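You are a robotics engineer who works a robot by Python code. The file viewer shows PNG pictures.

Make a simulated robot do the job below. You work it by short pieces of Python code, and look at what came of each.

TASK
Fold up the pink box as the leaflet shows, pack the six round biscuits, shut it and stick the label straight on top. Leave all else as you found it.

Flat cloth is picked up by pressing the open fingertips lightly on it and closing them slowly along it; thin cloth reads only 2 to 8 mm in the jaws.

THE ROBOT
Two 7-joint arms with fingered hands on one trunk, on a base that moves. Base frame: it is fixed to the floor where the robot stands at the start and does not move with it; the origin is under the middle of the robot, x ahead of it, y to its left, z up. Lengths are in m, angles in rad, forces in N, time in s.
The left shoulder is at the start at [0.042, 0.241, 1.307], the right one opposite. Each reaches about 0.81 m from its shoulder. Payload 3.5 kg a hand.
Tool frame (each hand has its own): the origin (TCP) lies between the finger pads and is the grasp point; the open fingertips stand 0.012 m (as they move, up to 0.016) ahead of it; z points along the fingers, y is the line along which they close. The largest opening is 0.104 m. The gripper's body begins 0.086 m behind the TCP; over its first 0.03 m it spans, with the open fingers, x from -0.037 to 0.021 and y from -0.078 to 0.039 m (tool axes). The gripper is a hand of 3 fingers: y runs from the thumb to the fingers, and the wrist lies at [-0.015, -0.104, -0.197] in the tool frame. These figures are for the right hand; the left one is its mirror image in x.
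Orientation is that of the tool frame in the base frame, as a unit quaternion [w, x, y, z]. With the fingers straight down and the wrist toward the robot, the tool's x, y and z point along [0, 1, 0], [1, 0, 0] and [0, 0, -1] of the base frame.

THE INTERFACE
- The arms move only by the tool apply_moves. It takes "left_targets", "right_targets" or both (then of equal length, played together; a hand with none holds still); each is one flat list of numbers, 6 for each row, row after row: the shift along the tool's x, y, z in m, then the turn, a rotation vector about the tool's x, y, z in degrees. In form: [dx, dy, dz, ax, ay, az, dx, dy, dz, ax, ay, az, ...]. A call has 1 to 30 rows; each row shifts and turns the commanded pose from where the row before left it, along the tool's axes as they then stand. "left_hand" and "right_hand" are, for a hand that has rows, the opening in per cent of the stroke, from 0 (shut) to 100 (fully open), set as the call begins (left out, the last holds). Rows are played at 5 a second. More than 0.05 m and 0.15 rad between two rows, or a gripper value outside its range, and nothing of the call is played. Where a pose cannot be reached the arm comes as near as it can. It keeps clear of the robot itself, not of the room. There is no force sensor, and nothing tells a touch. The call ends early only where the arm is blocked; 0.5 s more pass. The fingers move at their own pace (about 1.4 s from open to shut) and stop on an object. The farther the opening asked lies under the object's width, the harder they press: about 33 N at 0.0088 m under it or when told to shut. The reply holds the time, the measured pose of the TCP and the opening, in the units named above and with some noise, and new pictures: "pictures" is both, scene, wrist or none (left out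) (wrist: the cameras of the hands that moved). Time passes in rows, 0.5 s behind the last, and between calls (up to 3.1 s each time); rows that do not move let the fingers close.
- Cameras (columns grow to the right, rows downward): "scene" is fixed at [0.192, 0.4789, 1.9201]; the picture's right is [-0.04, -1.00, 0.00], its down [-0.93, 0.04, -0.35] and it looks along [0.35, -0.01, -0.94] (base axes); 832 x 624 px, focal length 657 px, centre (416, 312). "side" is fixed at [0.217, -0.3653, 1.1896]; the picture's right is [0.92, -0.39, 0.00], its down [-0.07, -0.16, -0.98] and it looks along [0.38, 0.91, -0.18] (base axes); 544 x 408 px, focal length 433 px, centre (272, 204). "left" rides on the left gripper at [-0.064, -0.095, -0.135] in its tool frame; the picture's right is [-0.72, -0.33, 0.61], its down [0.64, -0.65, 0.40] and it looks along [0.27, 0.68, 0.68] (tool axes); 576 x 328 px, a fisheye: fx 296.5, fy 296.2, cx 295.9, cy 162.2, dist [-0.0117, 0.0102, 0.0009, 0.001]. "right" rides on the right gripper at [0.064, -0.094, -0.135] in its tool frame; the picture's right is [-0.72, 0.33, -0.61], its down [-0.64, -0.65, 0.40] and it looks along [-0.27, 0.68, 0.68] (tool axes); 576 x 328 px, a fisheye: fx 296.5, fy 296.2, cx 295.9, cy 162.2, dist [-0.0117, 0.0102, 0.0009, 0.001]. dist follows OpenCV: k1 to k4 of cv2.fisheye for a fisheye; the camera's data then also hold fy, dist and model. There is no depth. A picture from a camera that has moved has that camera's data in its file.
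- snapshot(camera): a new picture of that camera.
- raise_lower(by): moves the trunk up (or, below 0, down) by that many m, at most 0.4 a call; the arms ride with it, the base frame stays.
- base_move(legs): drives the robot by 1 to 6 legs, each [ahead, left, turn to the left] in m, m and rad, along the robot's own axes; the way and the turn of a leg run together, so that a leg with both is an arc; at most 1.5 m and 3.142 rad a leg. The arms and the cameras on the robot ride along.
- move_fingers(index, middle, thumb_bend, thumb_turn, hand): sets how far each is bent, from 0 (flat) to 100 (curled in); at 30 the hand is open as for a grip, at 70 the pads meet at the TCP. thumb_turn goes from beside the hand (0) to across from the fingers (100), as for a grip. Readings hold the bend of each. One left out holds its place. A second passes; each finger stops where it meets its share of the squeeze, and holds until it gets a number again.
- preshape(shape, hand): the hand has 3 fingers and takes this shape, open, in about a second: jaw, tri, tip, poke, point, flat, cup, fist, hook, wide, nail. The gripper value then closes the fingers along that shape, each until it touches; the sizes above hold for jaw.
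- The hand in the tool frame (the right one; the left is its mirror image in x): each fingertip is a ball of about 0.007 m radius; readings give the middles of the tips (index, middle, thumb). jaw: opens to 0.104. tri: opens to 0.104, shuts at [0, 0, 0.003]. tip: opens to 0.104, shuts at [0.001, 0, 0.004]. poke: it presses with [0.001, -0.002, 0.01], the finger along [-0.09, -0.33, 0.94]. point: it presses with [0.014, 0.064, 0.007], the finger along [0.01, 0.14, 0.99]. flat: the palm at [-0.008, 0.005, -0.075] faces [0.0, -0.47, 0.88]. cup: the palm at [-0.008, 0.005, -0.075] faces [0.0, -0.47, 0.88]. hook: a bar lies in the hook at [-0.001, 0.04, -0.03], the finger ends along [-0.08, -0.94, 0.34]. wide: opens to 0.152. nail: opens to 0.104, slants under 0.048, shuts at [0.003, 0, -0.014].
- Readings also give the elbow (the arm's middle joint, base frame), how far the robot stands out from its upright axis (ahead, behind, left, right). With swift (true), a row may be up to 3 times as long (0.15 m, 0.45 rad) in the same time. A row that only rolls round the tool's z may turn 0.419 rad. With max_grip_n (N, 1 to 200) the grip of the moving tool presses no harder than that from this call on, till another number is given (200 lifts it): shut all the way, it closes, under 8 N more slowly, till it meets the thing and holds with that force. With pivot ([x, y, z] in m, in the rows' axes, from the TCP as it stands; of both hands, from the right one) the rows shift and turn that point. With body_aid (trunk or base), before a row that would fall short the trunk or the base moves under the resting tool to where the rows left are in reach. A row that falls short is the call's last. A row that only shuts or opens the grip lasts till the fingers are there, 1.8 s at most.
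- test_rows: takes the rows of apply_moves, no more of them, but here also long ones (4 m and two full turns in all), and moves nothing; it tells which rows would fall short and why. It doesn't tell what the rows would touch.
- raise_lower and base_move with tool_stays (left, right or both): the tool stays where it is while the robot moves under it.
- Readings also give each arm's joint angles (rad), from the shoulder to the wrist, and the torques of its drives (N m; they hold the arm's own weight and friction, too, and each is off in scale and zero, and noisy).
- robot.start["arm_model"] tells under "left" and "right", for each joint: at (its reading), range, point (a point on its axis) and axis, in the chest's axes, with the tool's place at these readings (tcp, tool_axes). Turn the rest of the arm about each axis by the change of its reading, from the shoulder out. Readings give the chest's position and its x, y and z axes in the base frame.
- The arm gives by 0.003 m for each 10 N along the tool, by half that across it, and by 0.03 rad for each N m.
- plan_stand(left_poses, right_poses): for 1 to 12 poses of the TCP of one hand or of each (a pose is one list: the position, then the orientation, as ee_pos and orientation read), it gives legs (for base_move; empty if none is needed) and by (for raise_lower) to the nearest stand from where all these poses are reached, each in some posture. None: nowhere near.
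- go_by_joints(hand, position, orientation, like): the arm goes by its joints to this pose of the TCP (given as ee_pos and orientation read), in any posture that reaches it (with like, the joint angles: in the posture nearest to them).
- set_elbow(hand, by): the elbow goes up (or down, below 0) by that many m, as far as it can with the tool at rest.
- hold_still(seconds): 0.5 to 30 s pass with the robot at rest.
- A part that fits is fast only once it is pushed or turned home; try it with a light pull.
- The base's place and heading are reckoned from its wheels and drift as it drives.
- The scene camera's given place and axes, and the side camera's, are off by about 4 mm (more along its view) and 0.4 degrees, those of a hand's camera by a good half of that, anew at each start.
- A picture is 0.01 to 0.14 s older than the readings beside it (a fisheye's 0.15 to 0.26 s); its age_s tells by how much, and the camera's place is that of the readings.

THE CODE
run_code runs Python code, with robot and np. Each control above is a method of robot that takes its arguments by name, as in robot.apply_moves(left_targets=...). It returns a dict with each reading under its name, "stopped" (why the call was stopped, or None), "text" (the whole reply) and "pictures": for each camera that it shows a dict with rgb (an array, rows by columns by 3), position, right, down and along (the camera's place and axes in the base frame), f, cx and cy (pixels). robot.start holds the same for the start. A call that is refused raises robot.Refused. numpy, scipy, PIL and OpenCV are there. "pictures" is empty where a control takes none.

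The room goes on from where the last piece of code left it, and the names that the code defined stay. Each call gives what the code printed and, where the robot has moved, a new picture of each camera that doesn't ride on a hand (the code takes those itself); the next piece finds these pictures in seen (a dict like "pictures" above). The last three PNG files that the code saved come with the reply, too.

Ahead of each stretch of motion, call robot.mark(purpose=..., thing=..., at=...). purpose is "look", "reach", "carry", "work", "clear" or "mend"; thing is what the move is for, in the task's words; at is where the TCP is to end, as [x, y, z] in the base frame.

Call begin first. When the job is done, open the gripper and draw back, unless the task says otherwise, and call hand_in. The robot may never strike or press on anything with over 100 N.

Request:
begin()

```text
The code runs in /workdir/runs/start0.
clock: 0.0
left_ee_pos: [0.1537, 0.5769, 1.1039]
left_orientation: [0.001, 0.707, 0.707, 0.0]
left_grip_width: 0.1035
left_shape: jaw
left_bend: [30.0, 30.0, 30.0, 97.0]
left_fingertips: [[-0.0063, 0.0585, 0.0024], [0.0112, 0.0581, 0.0051], [0.0005, -0.0588, 0.0024]]
left_joint angles: [-0.745, 0.607, 1.538, 2.046, 1.499, -1.648, -0.49]
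left_joint torques: [-3.12, 7.51, 4.75, 1.83, 0.31, 0.49, 0.09]
left_elbow: [-0.1285, 0.4364, 1.1477]
right_ee_pos: [0.5662, 0.0278, 1.1293]
right_orientation: [0.0, 0.707, 0.707, 0.001]
right_grip_width: 0.1035
right_shape: jaw
right_bend: [30.0, 30.0, 30.0, 97.0]
right_fingertips: [[0.0053, 0.0579, 0.0029], [-0.0109, 0.0586, 0.0045], [-0.0004, -0.0592, 0.0011]]
right_joint angles: [1.443, 0.056, -1.229, 1.333, -2.438, 1.58, -2.018]
right_joint torques: [15.08, -0.77, 5.45, 1.64, -0.38, -0.29, -0.12]
right_elbow: [0.3427, -0.2315, 1.2583]
trunk travel left (down, up): [-0.402, 0.352]
robot x, y, heading: [0.0003, 0.0007, -0.002]
stands out: [0.643, 0.24, 0.64, 0.304]
chest position: [0.0215, 0.0003, 1.3079]
chest axes: [[0.9982, 0.0, -0.0603], [0.0, 1.0, 0.0], [0.0603, 0.0, 0.9982]]
at 0 s; pictures: scene, side
```

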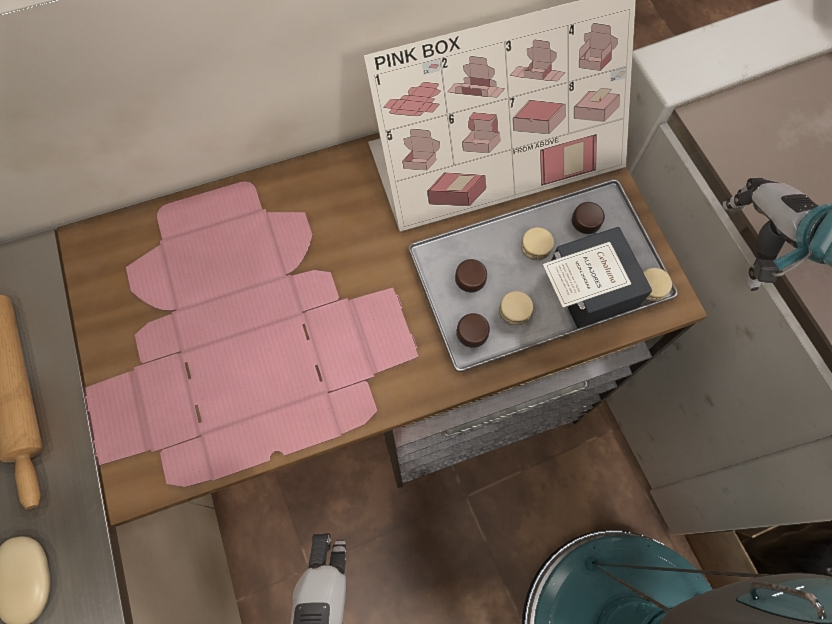

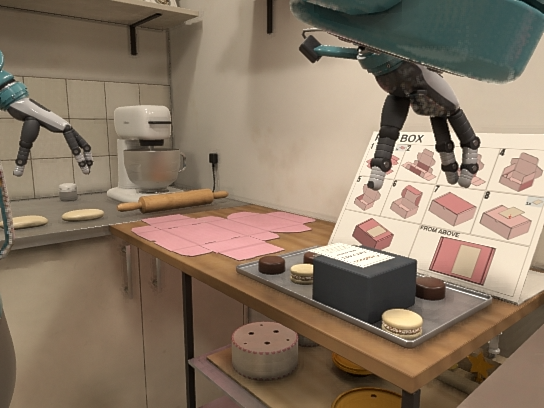

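```python
from PIL import Image
import cv2, json
S=robot.start
print(S.keys())
print(S['pictures'].keys())
for k,v in S['pictures'].items():
    print(k,{a:b for a,b in v.items() if a!='rgb'})
print(S['arm_model'])
def crop(img,box,scale,name):
    im=Image.fromarray(img).crop(box)
    im=im.resize((int(im.width*scale),int(im.height*scale)),Image.LANCZOS)
    im.save(name)
sc=S['pictures']['scene']['rgb']; sd=S['pictures']['side']['rgb']
crop(sc,(355,0,645,235),5,'a.png')
crop(sc,(70,160,440,510),3.5,'b.png')
crop(sd,(310,120,544,320),5,'c.png')
```

```text
dict_keys(['stopped', 'text', 'clock', 'left_ee_pos', 'left_orientation', 'left_grip_width', 'left_shape', 'left_bend', 'left_fingertips', 'left_joint angles', 'left_joint torques', 'left_elbow', 'right_ee_pos', 'right_orientation', 'right_grip_width', 'right_shape', 'right_bend', 'right_fingertips', 'right_joint angles', 'right_joint torques', 'right_elbow', 'trunk travel left (down, up)', 'robot x, y, heading', 'stands out', 'chest position', 'chest axes', 'pictures', 'arm_model'])
dict_keys(['scene', 'right', 'left', 'side'])
scene {'position': array([0.192 , 0.4789, 1.9201]), 'right': array([-0.0424, -0.9991,  0.    ]), 'down': array([-0.9343,  0.0396, -0.3543]), 'along': array([ 0.354 , -0.015 , -0.9351]), 'f': 657.4, 'cx': 416.0, 'cy': 312.0, 'age_s': 0.058}
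right {'position': array([0.4721, 0.0941, 1.2667]), 'right': array([ 0.3247, -0.72  ,  0.6133]), 'down': array([-0.6538, -0.6395, -0.4045]), 'along': array([ 0.6834, -0.2696, -0.6784]), 'f': 296.5, 'cx': 295.9, 'cy': 162.2, 'fy': 296.2, 'dist': array([-0.0117,  0.0102,  0.0009,  0.001 ]), 'model': 'fisheye', 'age_s': 0.187}
left {'position': array([0.0587, 0.5137, 1.2382]), 'right': array([-0.3263, -0.7192, -0.6133]), 'down': array([-0.6527,  0.6408, -0.4041]), 'along': array([ 0.6837,  0.2685, -0.6786]), 'f': 296.5, 'cx': 295.9, 'cy': 162.2, 'fy': 296.2, 'dist': array([-0.0117,  0.0102,  0.0009,  0.001 ]), 'model': 'fisheye', 'age_s': 0.237}
side {'position': array([ 0.217 , -0.3653,  1.1896]), 'right': array([ 0.9217, -0.3878,  0.    ]), 'down': array([-0.0692, -0.1645, -0.9839]), 'along': array([ 0.3816,  0.9069, -0.1785]), 'f': 433.0, 'cx': 272.0, 'cy': 204.0, 'age_s': 0.094}
{'left': {'at': [-0.74456, 0.60703, 1.53711, 2.0457, 1.49906, -1.64672, -0.48991], 'range': [[-1.15192, 2.96706], [-0.40143, 2.56563], [-2.56563, 2.56563], [0.03491, 2.51327], [-2.86234, 2.86234], [-2.00713, 2.00713], [-3.00197, 3.00197]], 'point': [[0.02, 0.1735, 0.0], [0.02, 0.2405, 0.0], [-0.0304, 0.2921, -0.0547], [-0.1361, 0.4361, -0.1708], [-0.0896, 0.5033, -0.125], [0.0277, 0.5921, -0.006], [0.0634, 0.5921, -0.0478]], 'axis': [[0.0, -1.0, 0.0], [0.7354, 0.0, -0.6777], [0.5566, -0.5704, 0.604], [0.7219, -0.0277, -0.6914], [-0.6201, -0.4693, -0.6287], [0.3581, -0.8823, 0.3054], [-0.6489, 0.0, 0.7608]], 'slides': [False, False, False, False, False, False, False], 'tcp': [0.1439, 0.577, -0.1966], 'tool_axes': [[-0.0001, 1.0, -0.0001], [0.9982, 0.0001, 0.0604], [0.0604, -0.0001, -0.9982]]}, 'right': {'at': [1.44286, 0.05515, -1.22906, 1.33378, -2.43805, 1.57952, -2.01795], 'range': [[-1.15192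, 2.96706], [-0.40143, 2.56563], [-2.56563, 2.56563], [0.03491, 2.51327], [-2.86234, 2.86234], [-2.00713, 2.00713], [-3.00197, 3.00197]], 'point': [[0.02, -0.1735, 0.0], [0.02, -0.2405, 0.0], [0.1096, -0.2455, -0.0115], [0.3214, -0.2301, -0.0291], [0.3773, -0.1577, -0.0093], [0.4387, 0.013, 0.045], [0.4743, 0.0129, 0.0031]], 'axis': [[0.0, -1.0, 0.0], [-0.1276, 0.0, -0.9918], [0.9903, -0.0551, -0.1275], [0.1019, -0.3346, 0.9368], [0.3242, 0.9015, 0.2867], [-0.6861, 0.4328, -0.5847], [0.6483, -0.0007, -0.7613]], 'slides': [False, False, False, False, False, False, False], 'tcp': [0.5547, 0.0279, -0.1457], 'tool_axes': [[0.0008, 1.0, -0.0003], [0.9982, -0.0008, 0.0596], [0.0596, -0.0004, -0.9982]]}}
at 0 s; pictures: a.png, b.png, c.png
```

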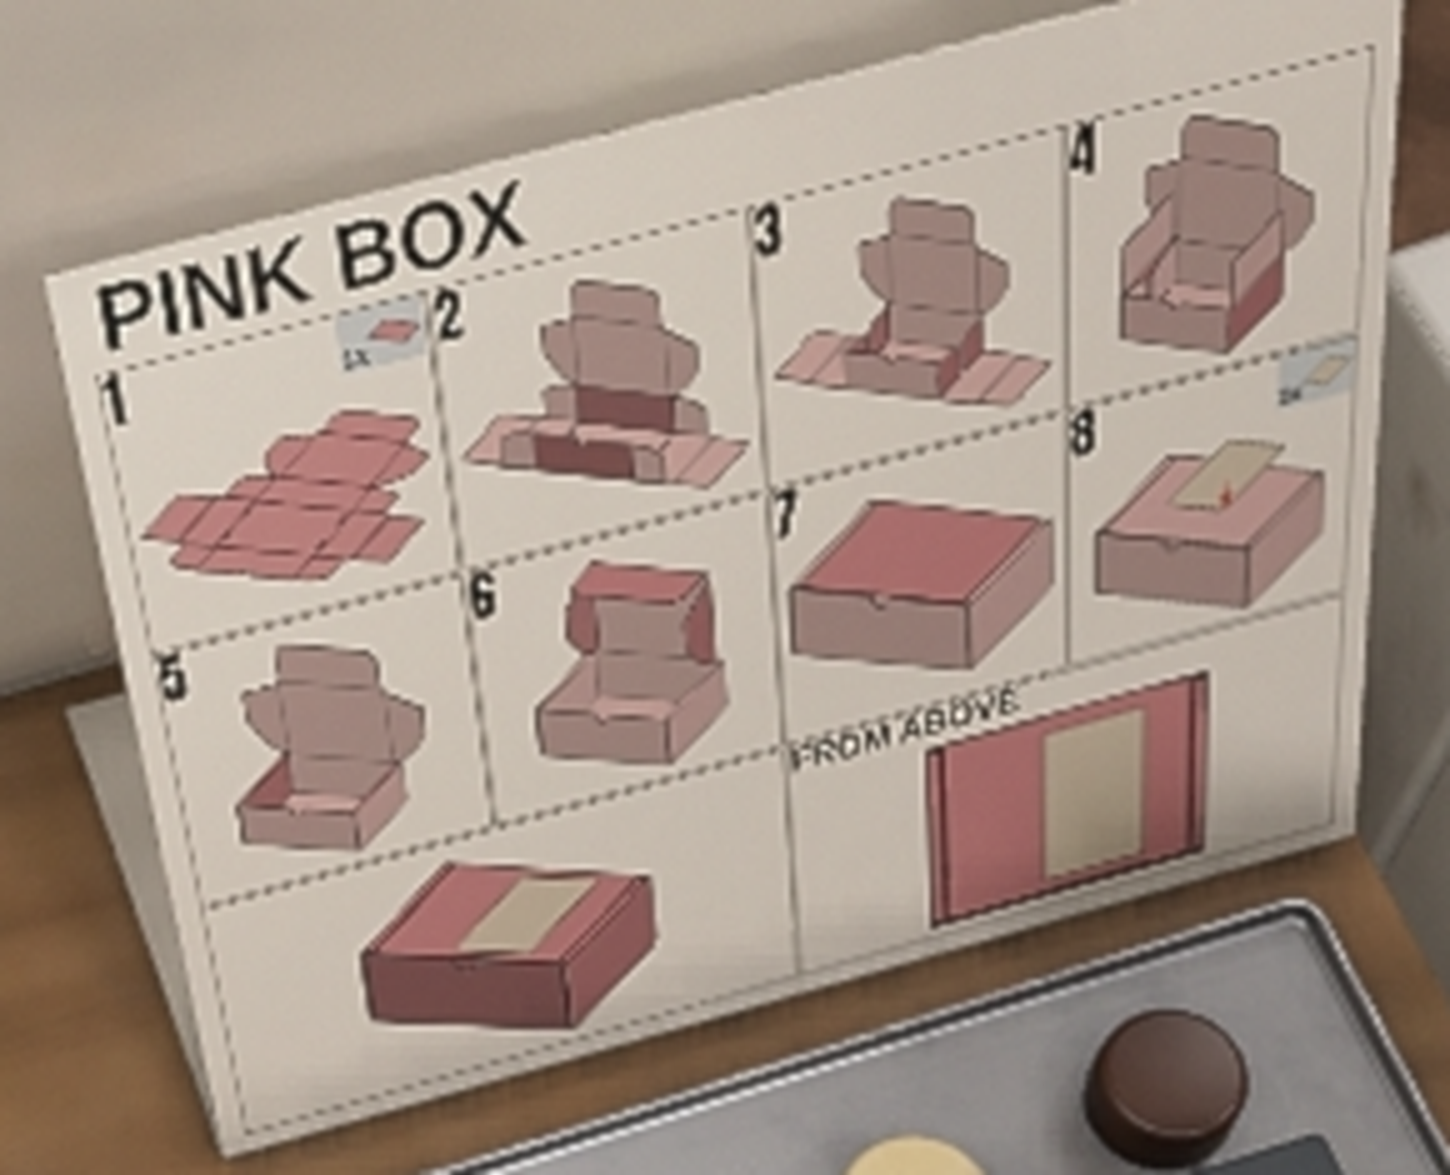

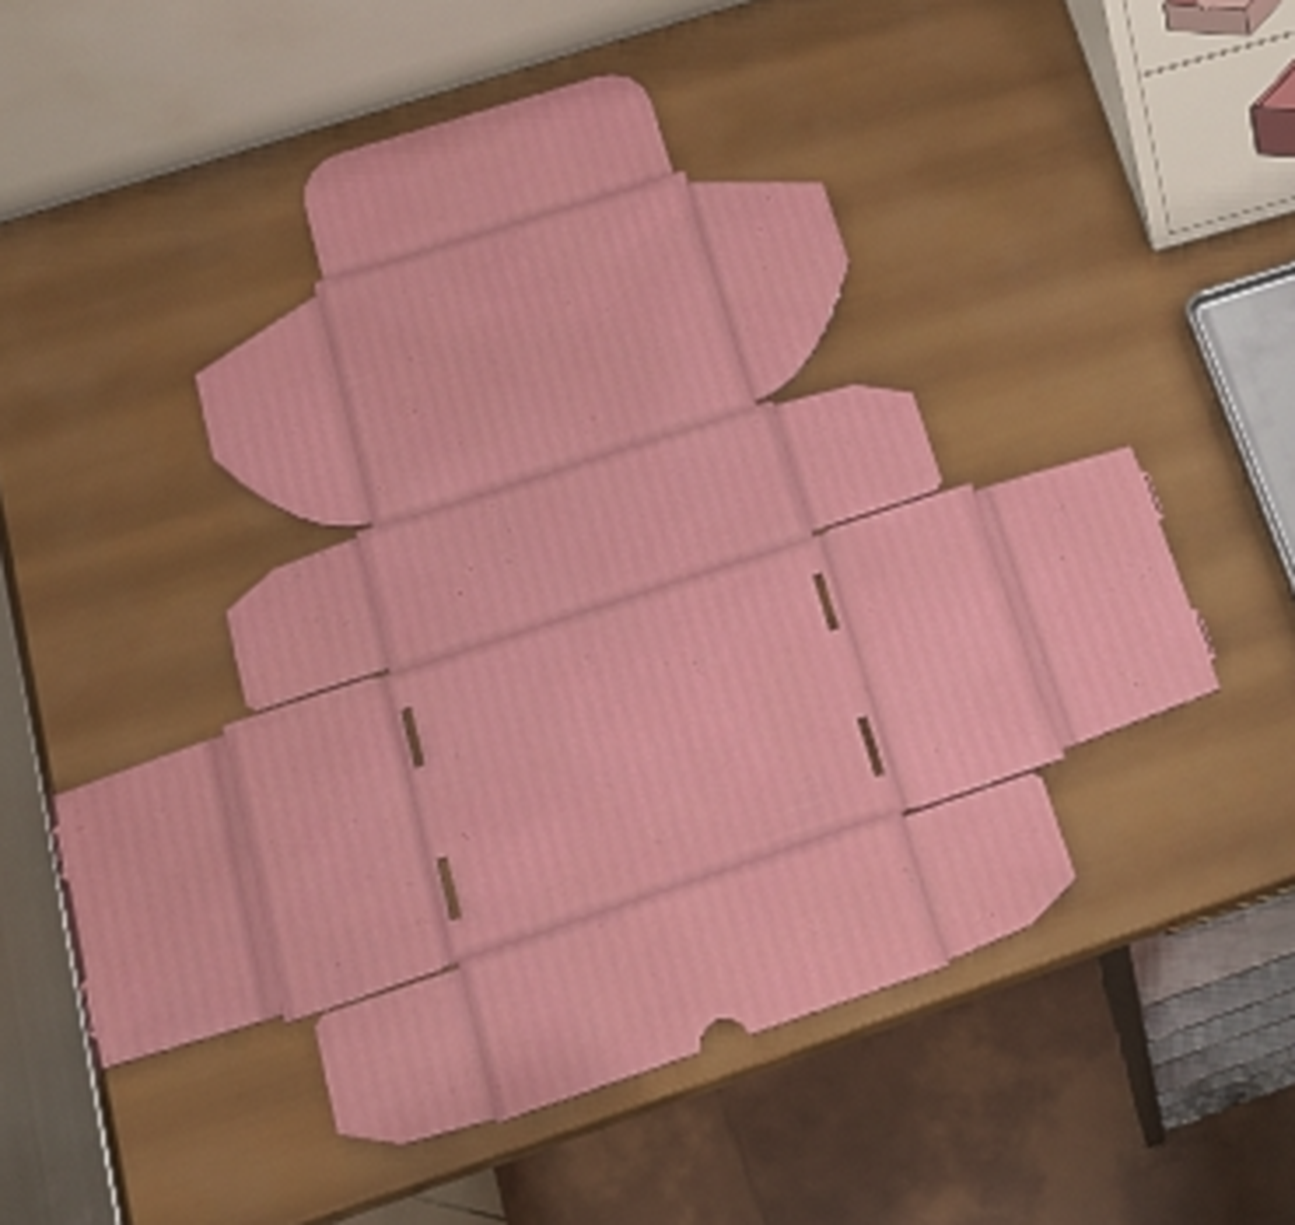

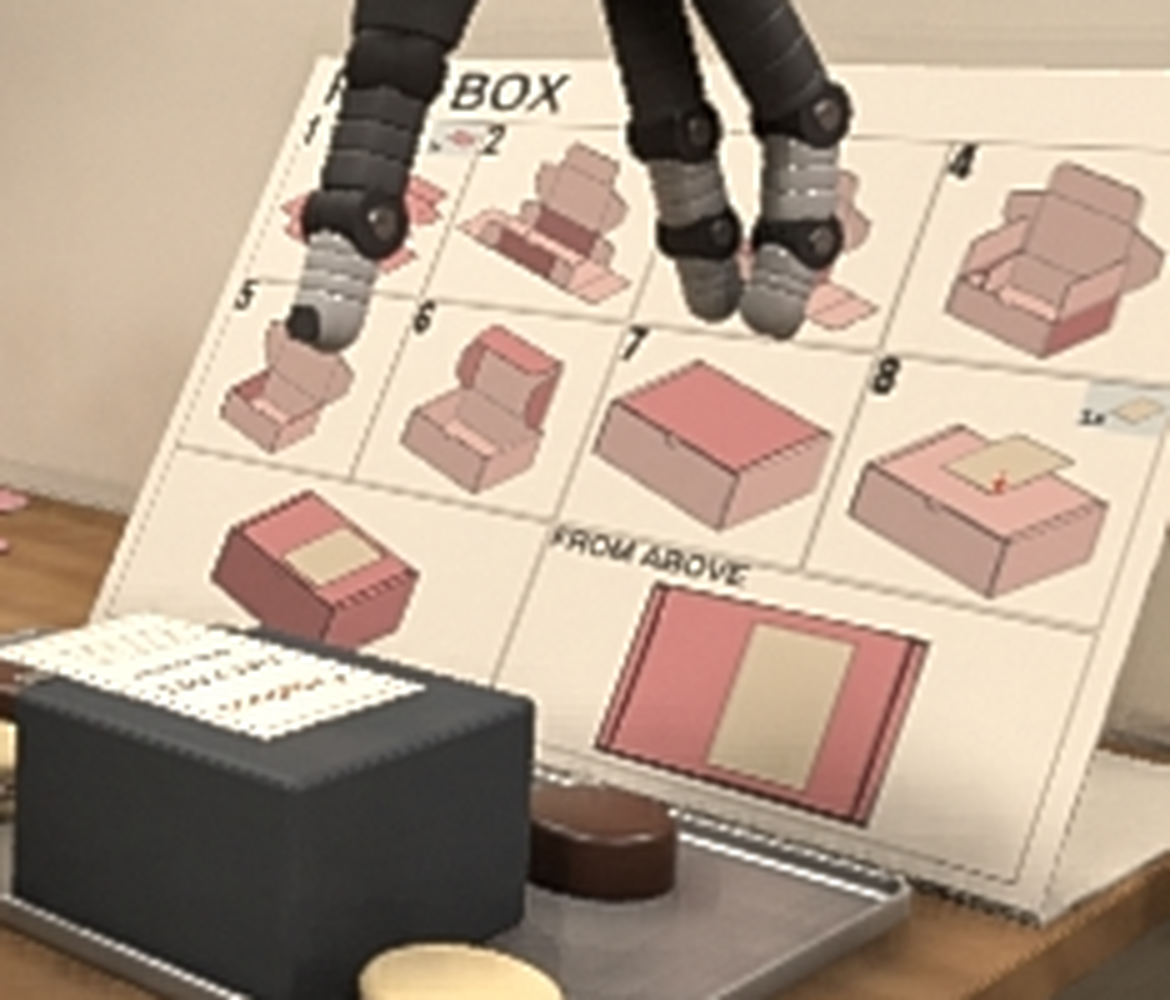

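```python
crop(S['pictures']['left']['rgb'],(0,0,576,328),2.5,'a.png')
crop(S['pictures']['right']['rgb'],(0,0,576,328),2.5,'b.png')
crop(sd,(90,180,400,340),5,'c.png')
```

```text
at 0 s; pictures: a.png, b.png, c.png
```

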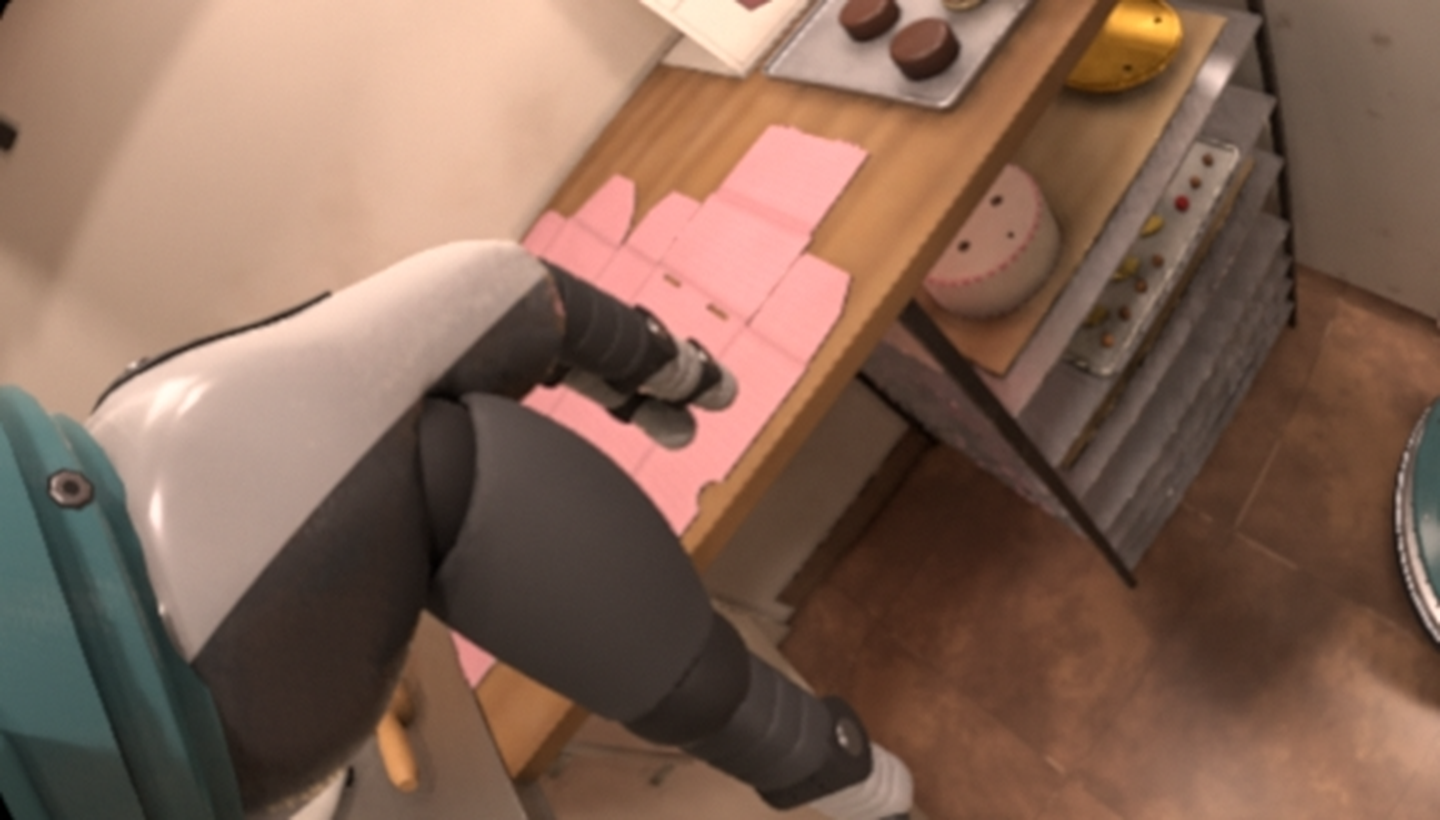

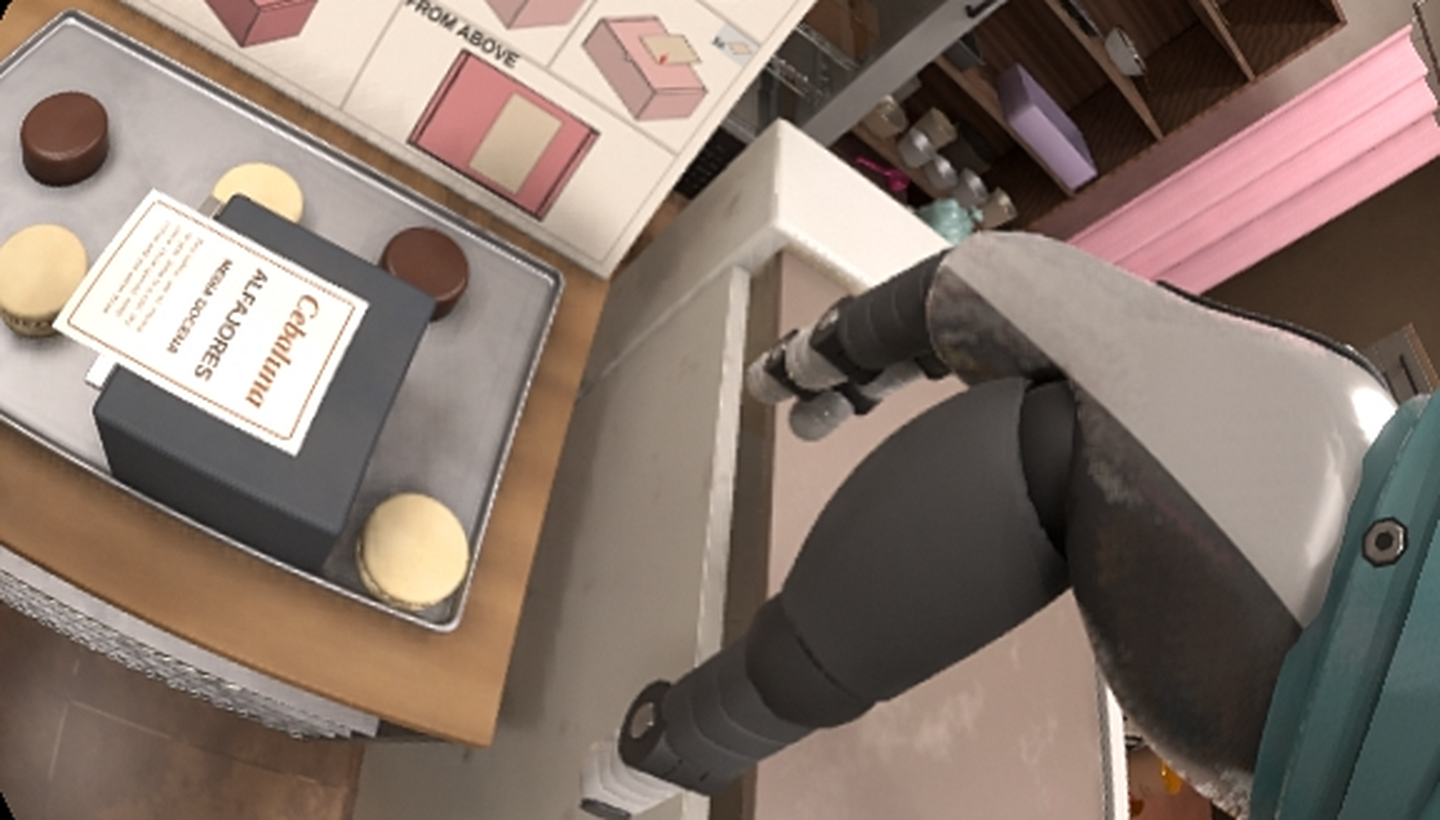

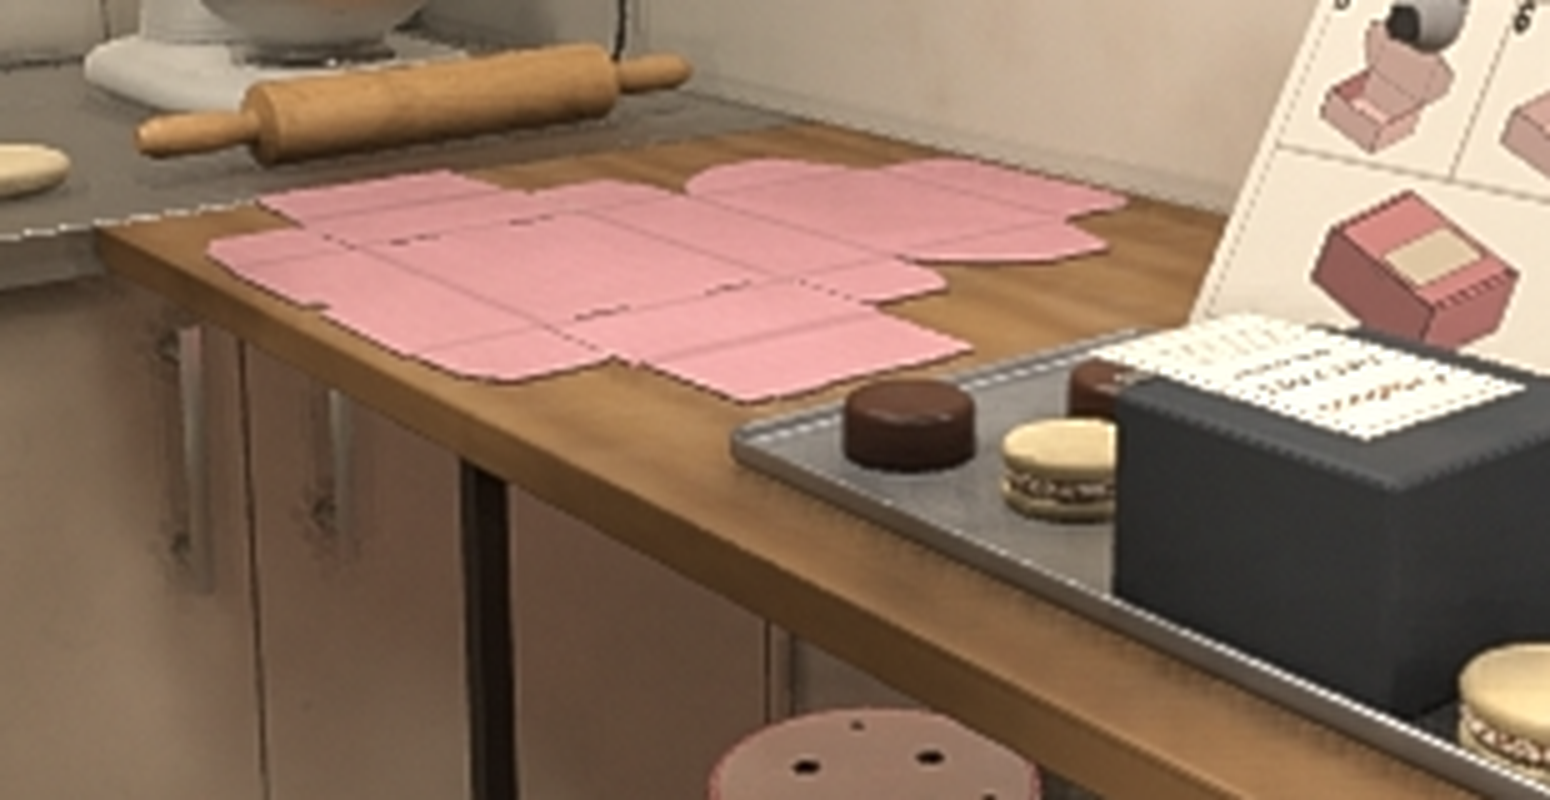

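```python
from scipy.spatial.transform import Rotation as Rot
def ray(cam,u,v):
    if cam.get('model')=='fisheye':
        K=np.array([[cam['f'],0,cam['cx']],[0,cam['fy'],cam['cy']],[0,0,1.]])
        xd=(u-cam['cx'])/cam['f']; yd=(v-cam['cy'])/cam['fy']
        td=np.hypot(xd,yd); th=td; k=cam['dist']
        for _ in range(20):
            th=td/(1+k[0]*th**2+k[1]*th**4+k[2]*th**6+k[3]*th**8)
        s=np.sin(th)/max(td,1e-9)
        d=xd*s*cam['right']+yd*s*cam['down']+np.cos(th)*cam['along']
    else:
        d=(u-cam['cx'])/cam['f']*cam['right']+(v-cam['cy'])/cam['f']*cam['down']+cam['along']
    return np.array(cam['position']),d/np.linalg.norm(d)
def proj(cam,P):
    P=np.atleast_2d(P)-cam['position']
    x=P@cam['right'];y=P@cam['down'];z=P@cam['along']
    if cam.get('model')=='fisheye':
        r=np.hypot(x,y); th=np.arctan2(r,z);k=cam['dist']
        td=th*(1+k[0]*th**2+k[1]*th**4+k[2]*th**6+k[3]*th**8)
        return np.c_[cam['cx']+cam['f']*td*x/r,cam['cy']+cam['fy']*td*y/r]
    return np.c_[cam['cx']+cam['f']*x/z,cam['cy']+cam['f']*y/z]
def tri(obs):
    A=np.zeros((3,3));b=np.zeros(3);R=[]
    for cam,u,v in obs:
        o,d=ray(cam,u,v);M=np.eye(3)-np.outer(d,d);A+=M;b+=M@o;R.append((o,M))
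    p=np.linalg.solve(A,b)
    return p,[round(float(np.linalg.norm(M@(p-o))),4) for o,M in R]
def onz(cam,u,v,z):
    o,d=ray(cam,u,v);return o+d*(z-o[2])/d[2]
np.set_printoptions(precision=4,suppress=True,linewidth=160)
C=S['pictures']
sb=lambda x,y:(70+x/3.5-.5,160+y/3.5-.5)
sdc=lambda x,y:(90+x/5-.5,180+y/5-.5)
h=lambda x,y:(x/2.5-.5,y/2.5-.5)
print(tri([(C['scene'],*sb(1130,448)),(C['side'],*sdc(970,348)),(C['left'],*h(772,126))]))
print(tri([(C['scene'],*sb(1218,688)),(C['side'],*sdc(745,400)),(C['left'],*h(866,150))]))
print(tri([(C['scene'],*sb(1130,448)),(C['side'],*sdc(970,348))]))
print(tri([(C['scene'],*sb(1218,688)),(C['side'],*sdc(745,400))]))
print(tri([(C['scene'],*sb(903,813)),(C['side'],*sdc(545,325)),(C['left'],*h(747,326))]))
print(tri([(C['scene'],*sb(903,813)),(C['left'],*h(747,326))]))
print(tri([(C['scene'],706,316),(C['side'],415,377),(C['right'],*h(490,746))]))
print(tri([(C['scene'],706,316),(C['right'],*h(490,746))]))
print(tri([(C['scene'],110,525),(C['side'],*sdc(97,228)),(C['left'],*h(515,778))]))
# label corners
crop(sc,(400,170,720,380),4.5,'a.png')
crop(sd,(230,230,510,408),5,'b.png')
```

```text
(array([0.6141, 0.5018, 0.9134]), [0.0041, 0.0038, 0.0006])
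(array([0.4942, 0.4653, 0.9147]), [0.0036, 0.004, 0.0014])
(array([0.614 , 0.5012, 0.9138]), [0.0039, 0.0039])
(array([0.4937, 0.4644, 0.9144]), [0.0037, 0.0037])
(array([0.442 , 0.6094, 0.914 ]), [0.0042, 0.0023, 0.0024])
(array([0.4461, 0.61  , 0.9093]), [0.0027, 0.0027])
(array([ 0.545 , -0.0115,  0.9068]), [0.0035, 0.0015, 0.0021])
(array([ 0.5393, -0.0027,  0.9304]), [0.001, 0.001])
(array([0.2576, 0.9251, 0.9112]), [0.003, 0.0026, 0.0021])
at 0 s; pictures: a.png, b.png
```

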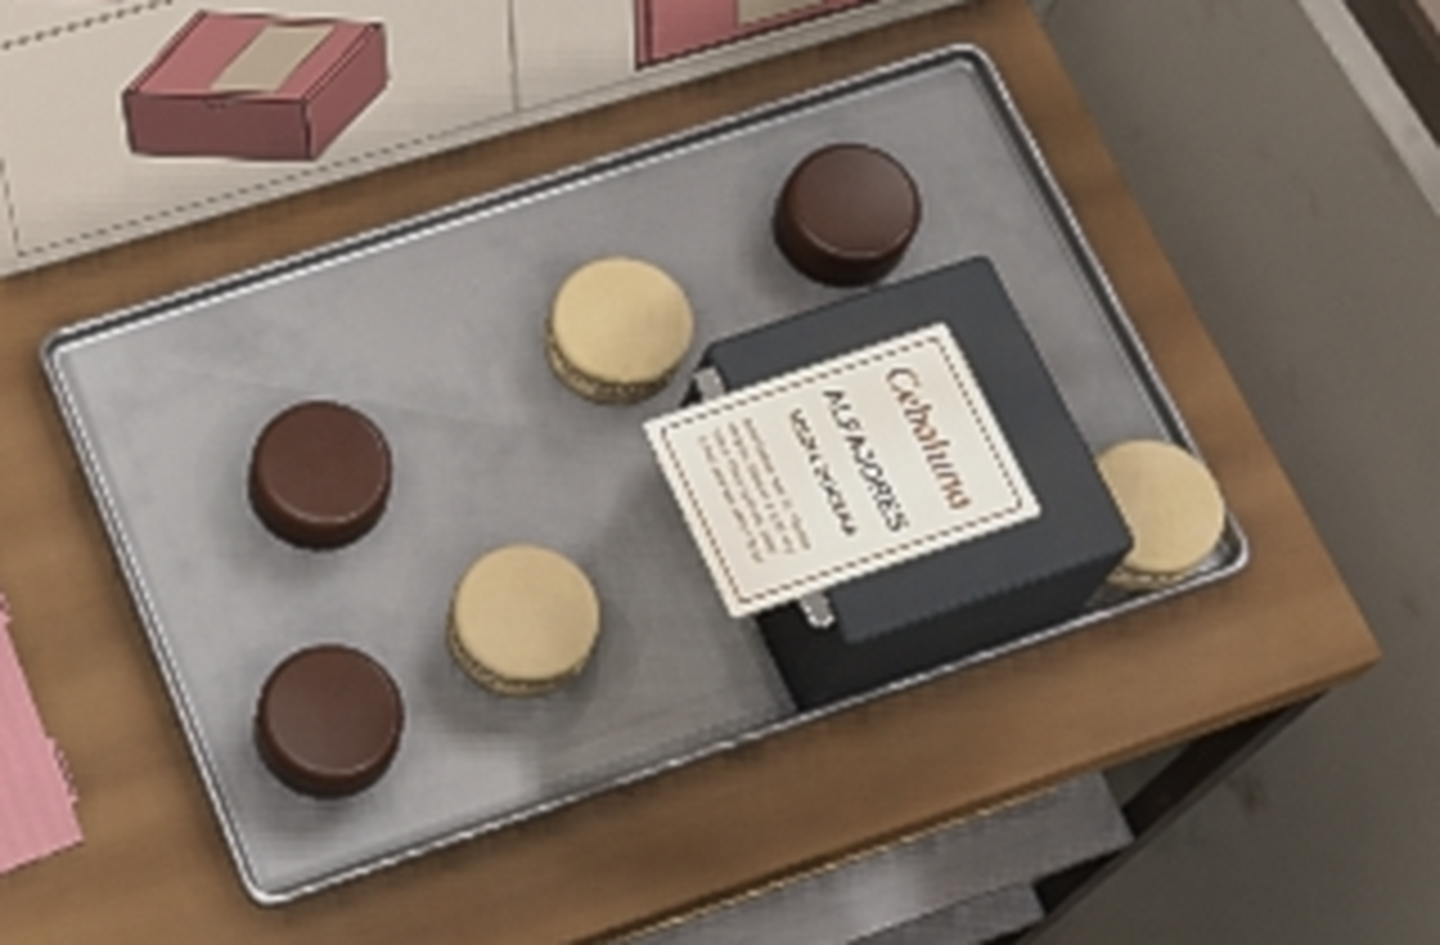

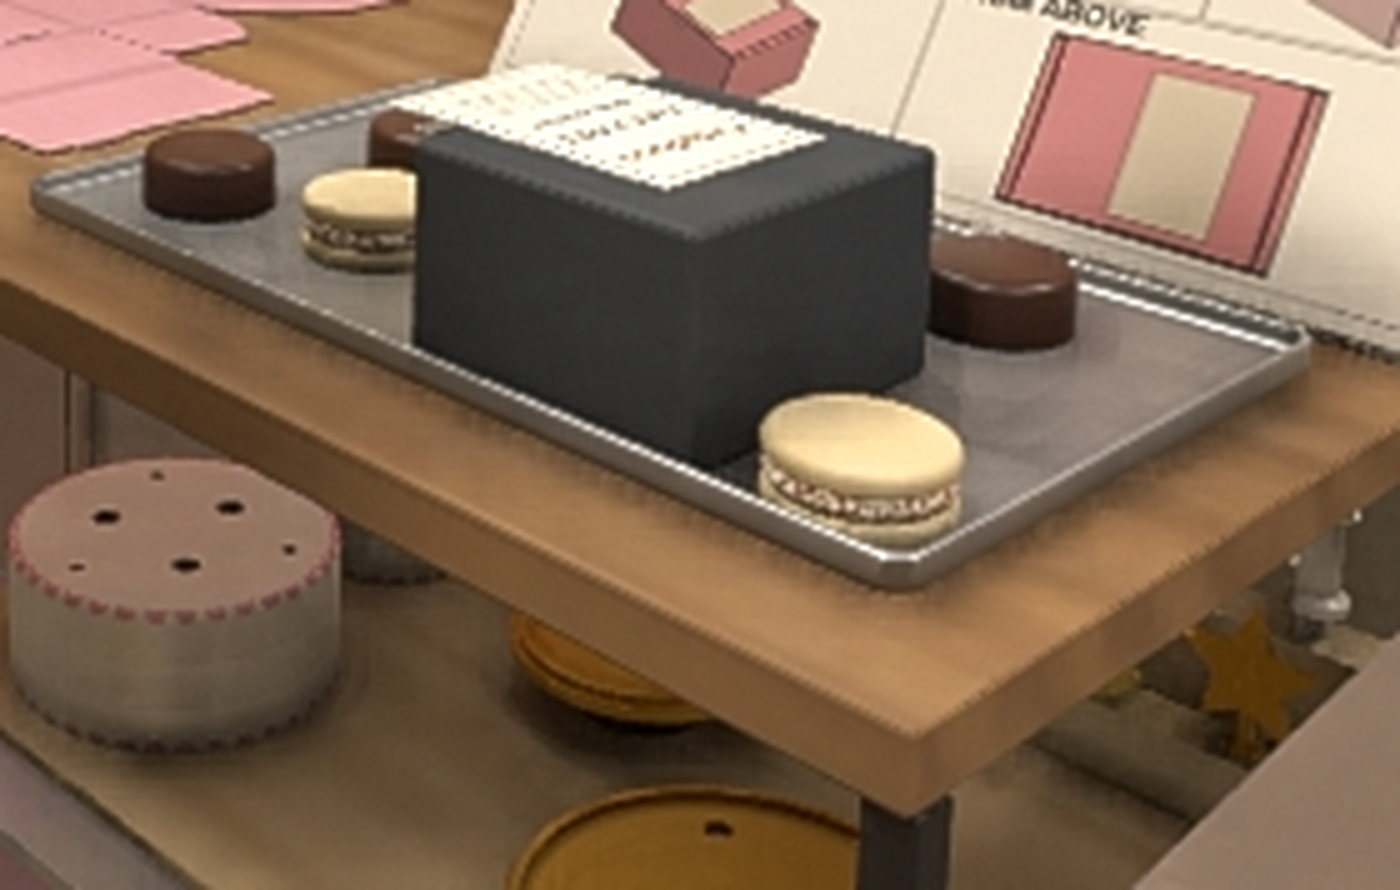

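```python
from PIL import ImageDraw
def rect(cam,O,ex,ey,xr,yr,ppm,name=None,grid=0.05):
    # picture: right = ex, up = ey
    W=int((xr[1]-xr[0])*ppm);H=int((yr[1]-yr[0])*ppm)
    X,Y=np.meshgrid(xr[0]+(np.arange(W)+.5)/ppm,yr[1]-(np.arange(H)+.5)/ppm)
    P=O+X.reshape(-1,1)*ex+Y.reshape(-1,1)*ey
    uv=proj(cam,P).astype(np.float32)
    im=cv2.remap(cam['rgb'],uv[:,0].reshape(H,W),uv[:,1].reshape(H,W),cv2.INTER_CUBIC)
    out=Image.fromarray(im)
    if grid:
        d=ImageDraw.Draw(out,'RGBA')
        for x in np.arange(np.ceil(xr[0]/grid)*grid,xr[1],grid):
            d.line([((x-xr[0])*ppm,0),((x-xr[0])*ppm,H)],fill=(0,0,255,60));d.text(((x-xr[0])*ppm+2,2),'%.0f'%(x*1000),fill=(0,0,0,255))
        for y in np.arange(np.ceil(yr[0]/grid)*grid,yr[1],grid):
            d.line([(0,(yr[1]-y)*ppm),(W,(yr[1]-y)*ppm)],fill=(0,0,255,60));d.text((2,(yr[1]-y)*ppm+2),'%.0f'%(y*1000),fill=(0,0,0,255))
    if name: out.save(name)
    return im
z0=0.912
cs=[onz(C['scene'],*sb(*p),z0) for p in [(458,965),(903,813),(815,535),(388,672)]]
print(np.array(cs))
O=np.mean(cs,0); ex=(cs[1]-cs[0]+cs[2]-cs[3]); ex/=np.linalg.norm(ex); ey=np.cross([0,0,1],ex)
print(O,ex,ey,np.degrees(np.arctan2(ey[1],ey[0])))
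rect(C['scene'],O,ex,ey,(-0.3,0.3),(-0.2,0.4),2400,'a.png');
rect(C['scene'],O,ex,ey,(-0.4,1.0),(-0.6,0.5),1000,'b.png',0.1);
O0=O.copy();O0[2]=0
rect(C['scene'],O0,ex,ey,(-0.8,1.6),(-1.0,0.6),600,'c.png',0.1);
print((np.array([0,0,0])-O)@ex,(np.array([0,0,0])-O)@ey)
```

```text
[[0.3861 0.8012 0.912 ]
 [0.4459 0.607  0.912 ]
 [0.5809 0.6489 0.912 ]
 [0.522  0.8431 0.912 ]]
[0.4837 0.725  0.912 ] [ 0.2924 -0.9563  0.    ] [ 0.9563  0.2924 -0.    ] 17.001245033925752
0.5519252779727428 -0.6745669205430531
at 0 s; pictures: a.png, b.png, c.png
```

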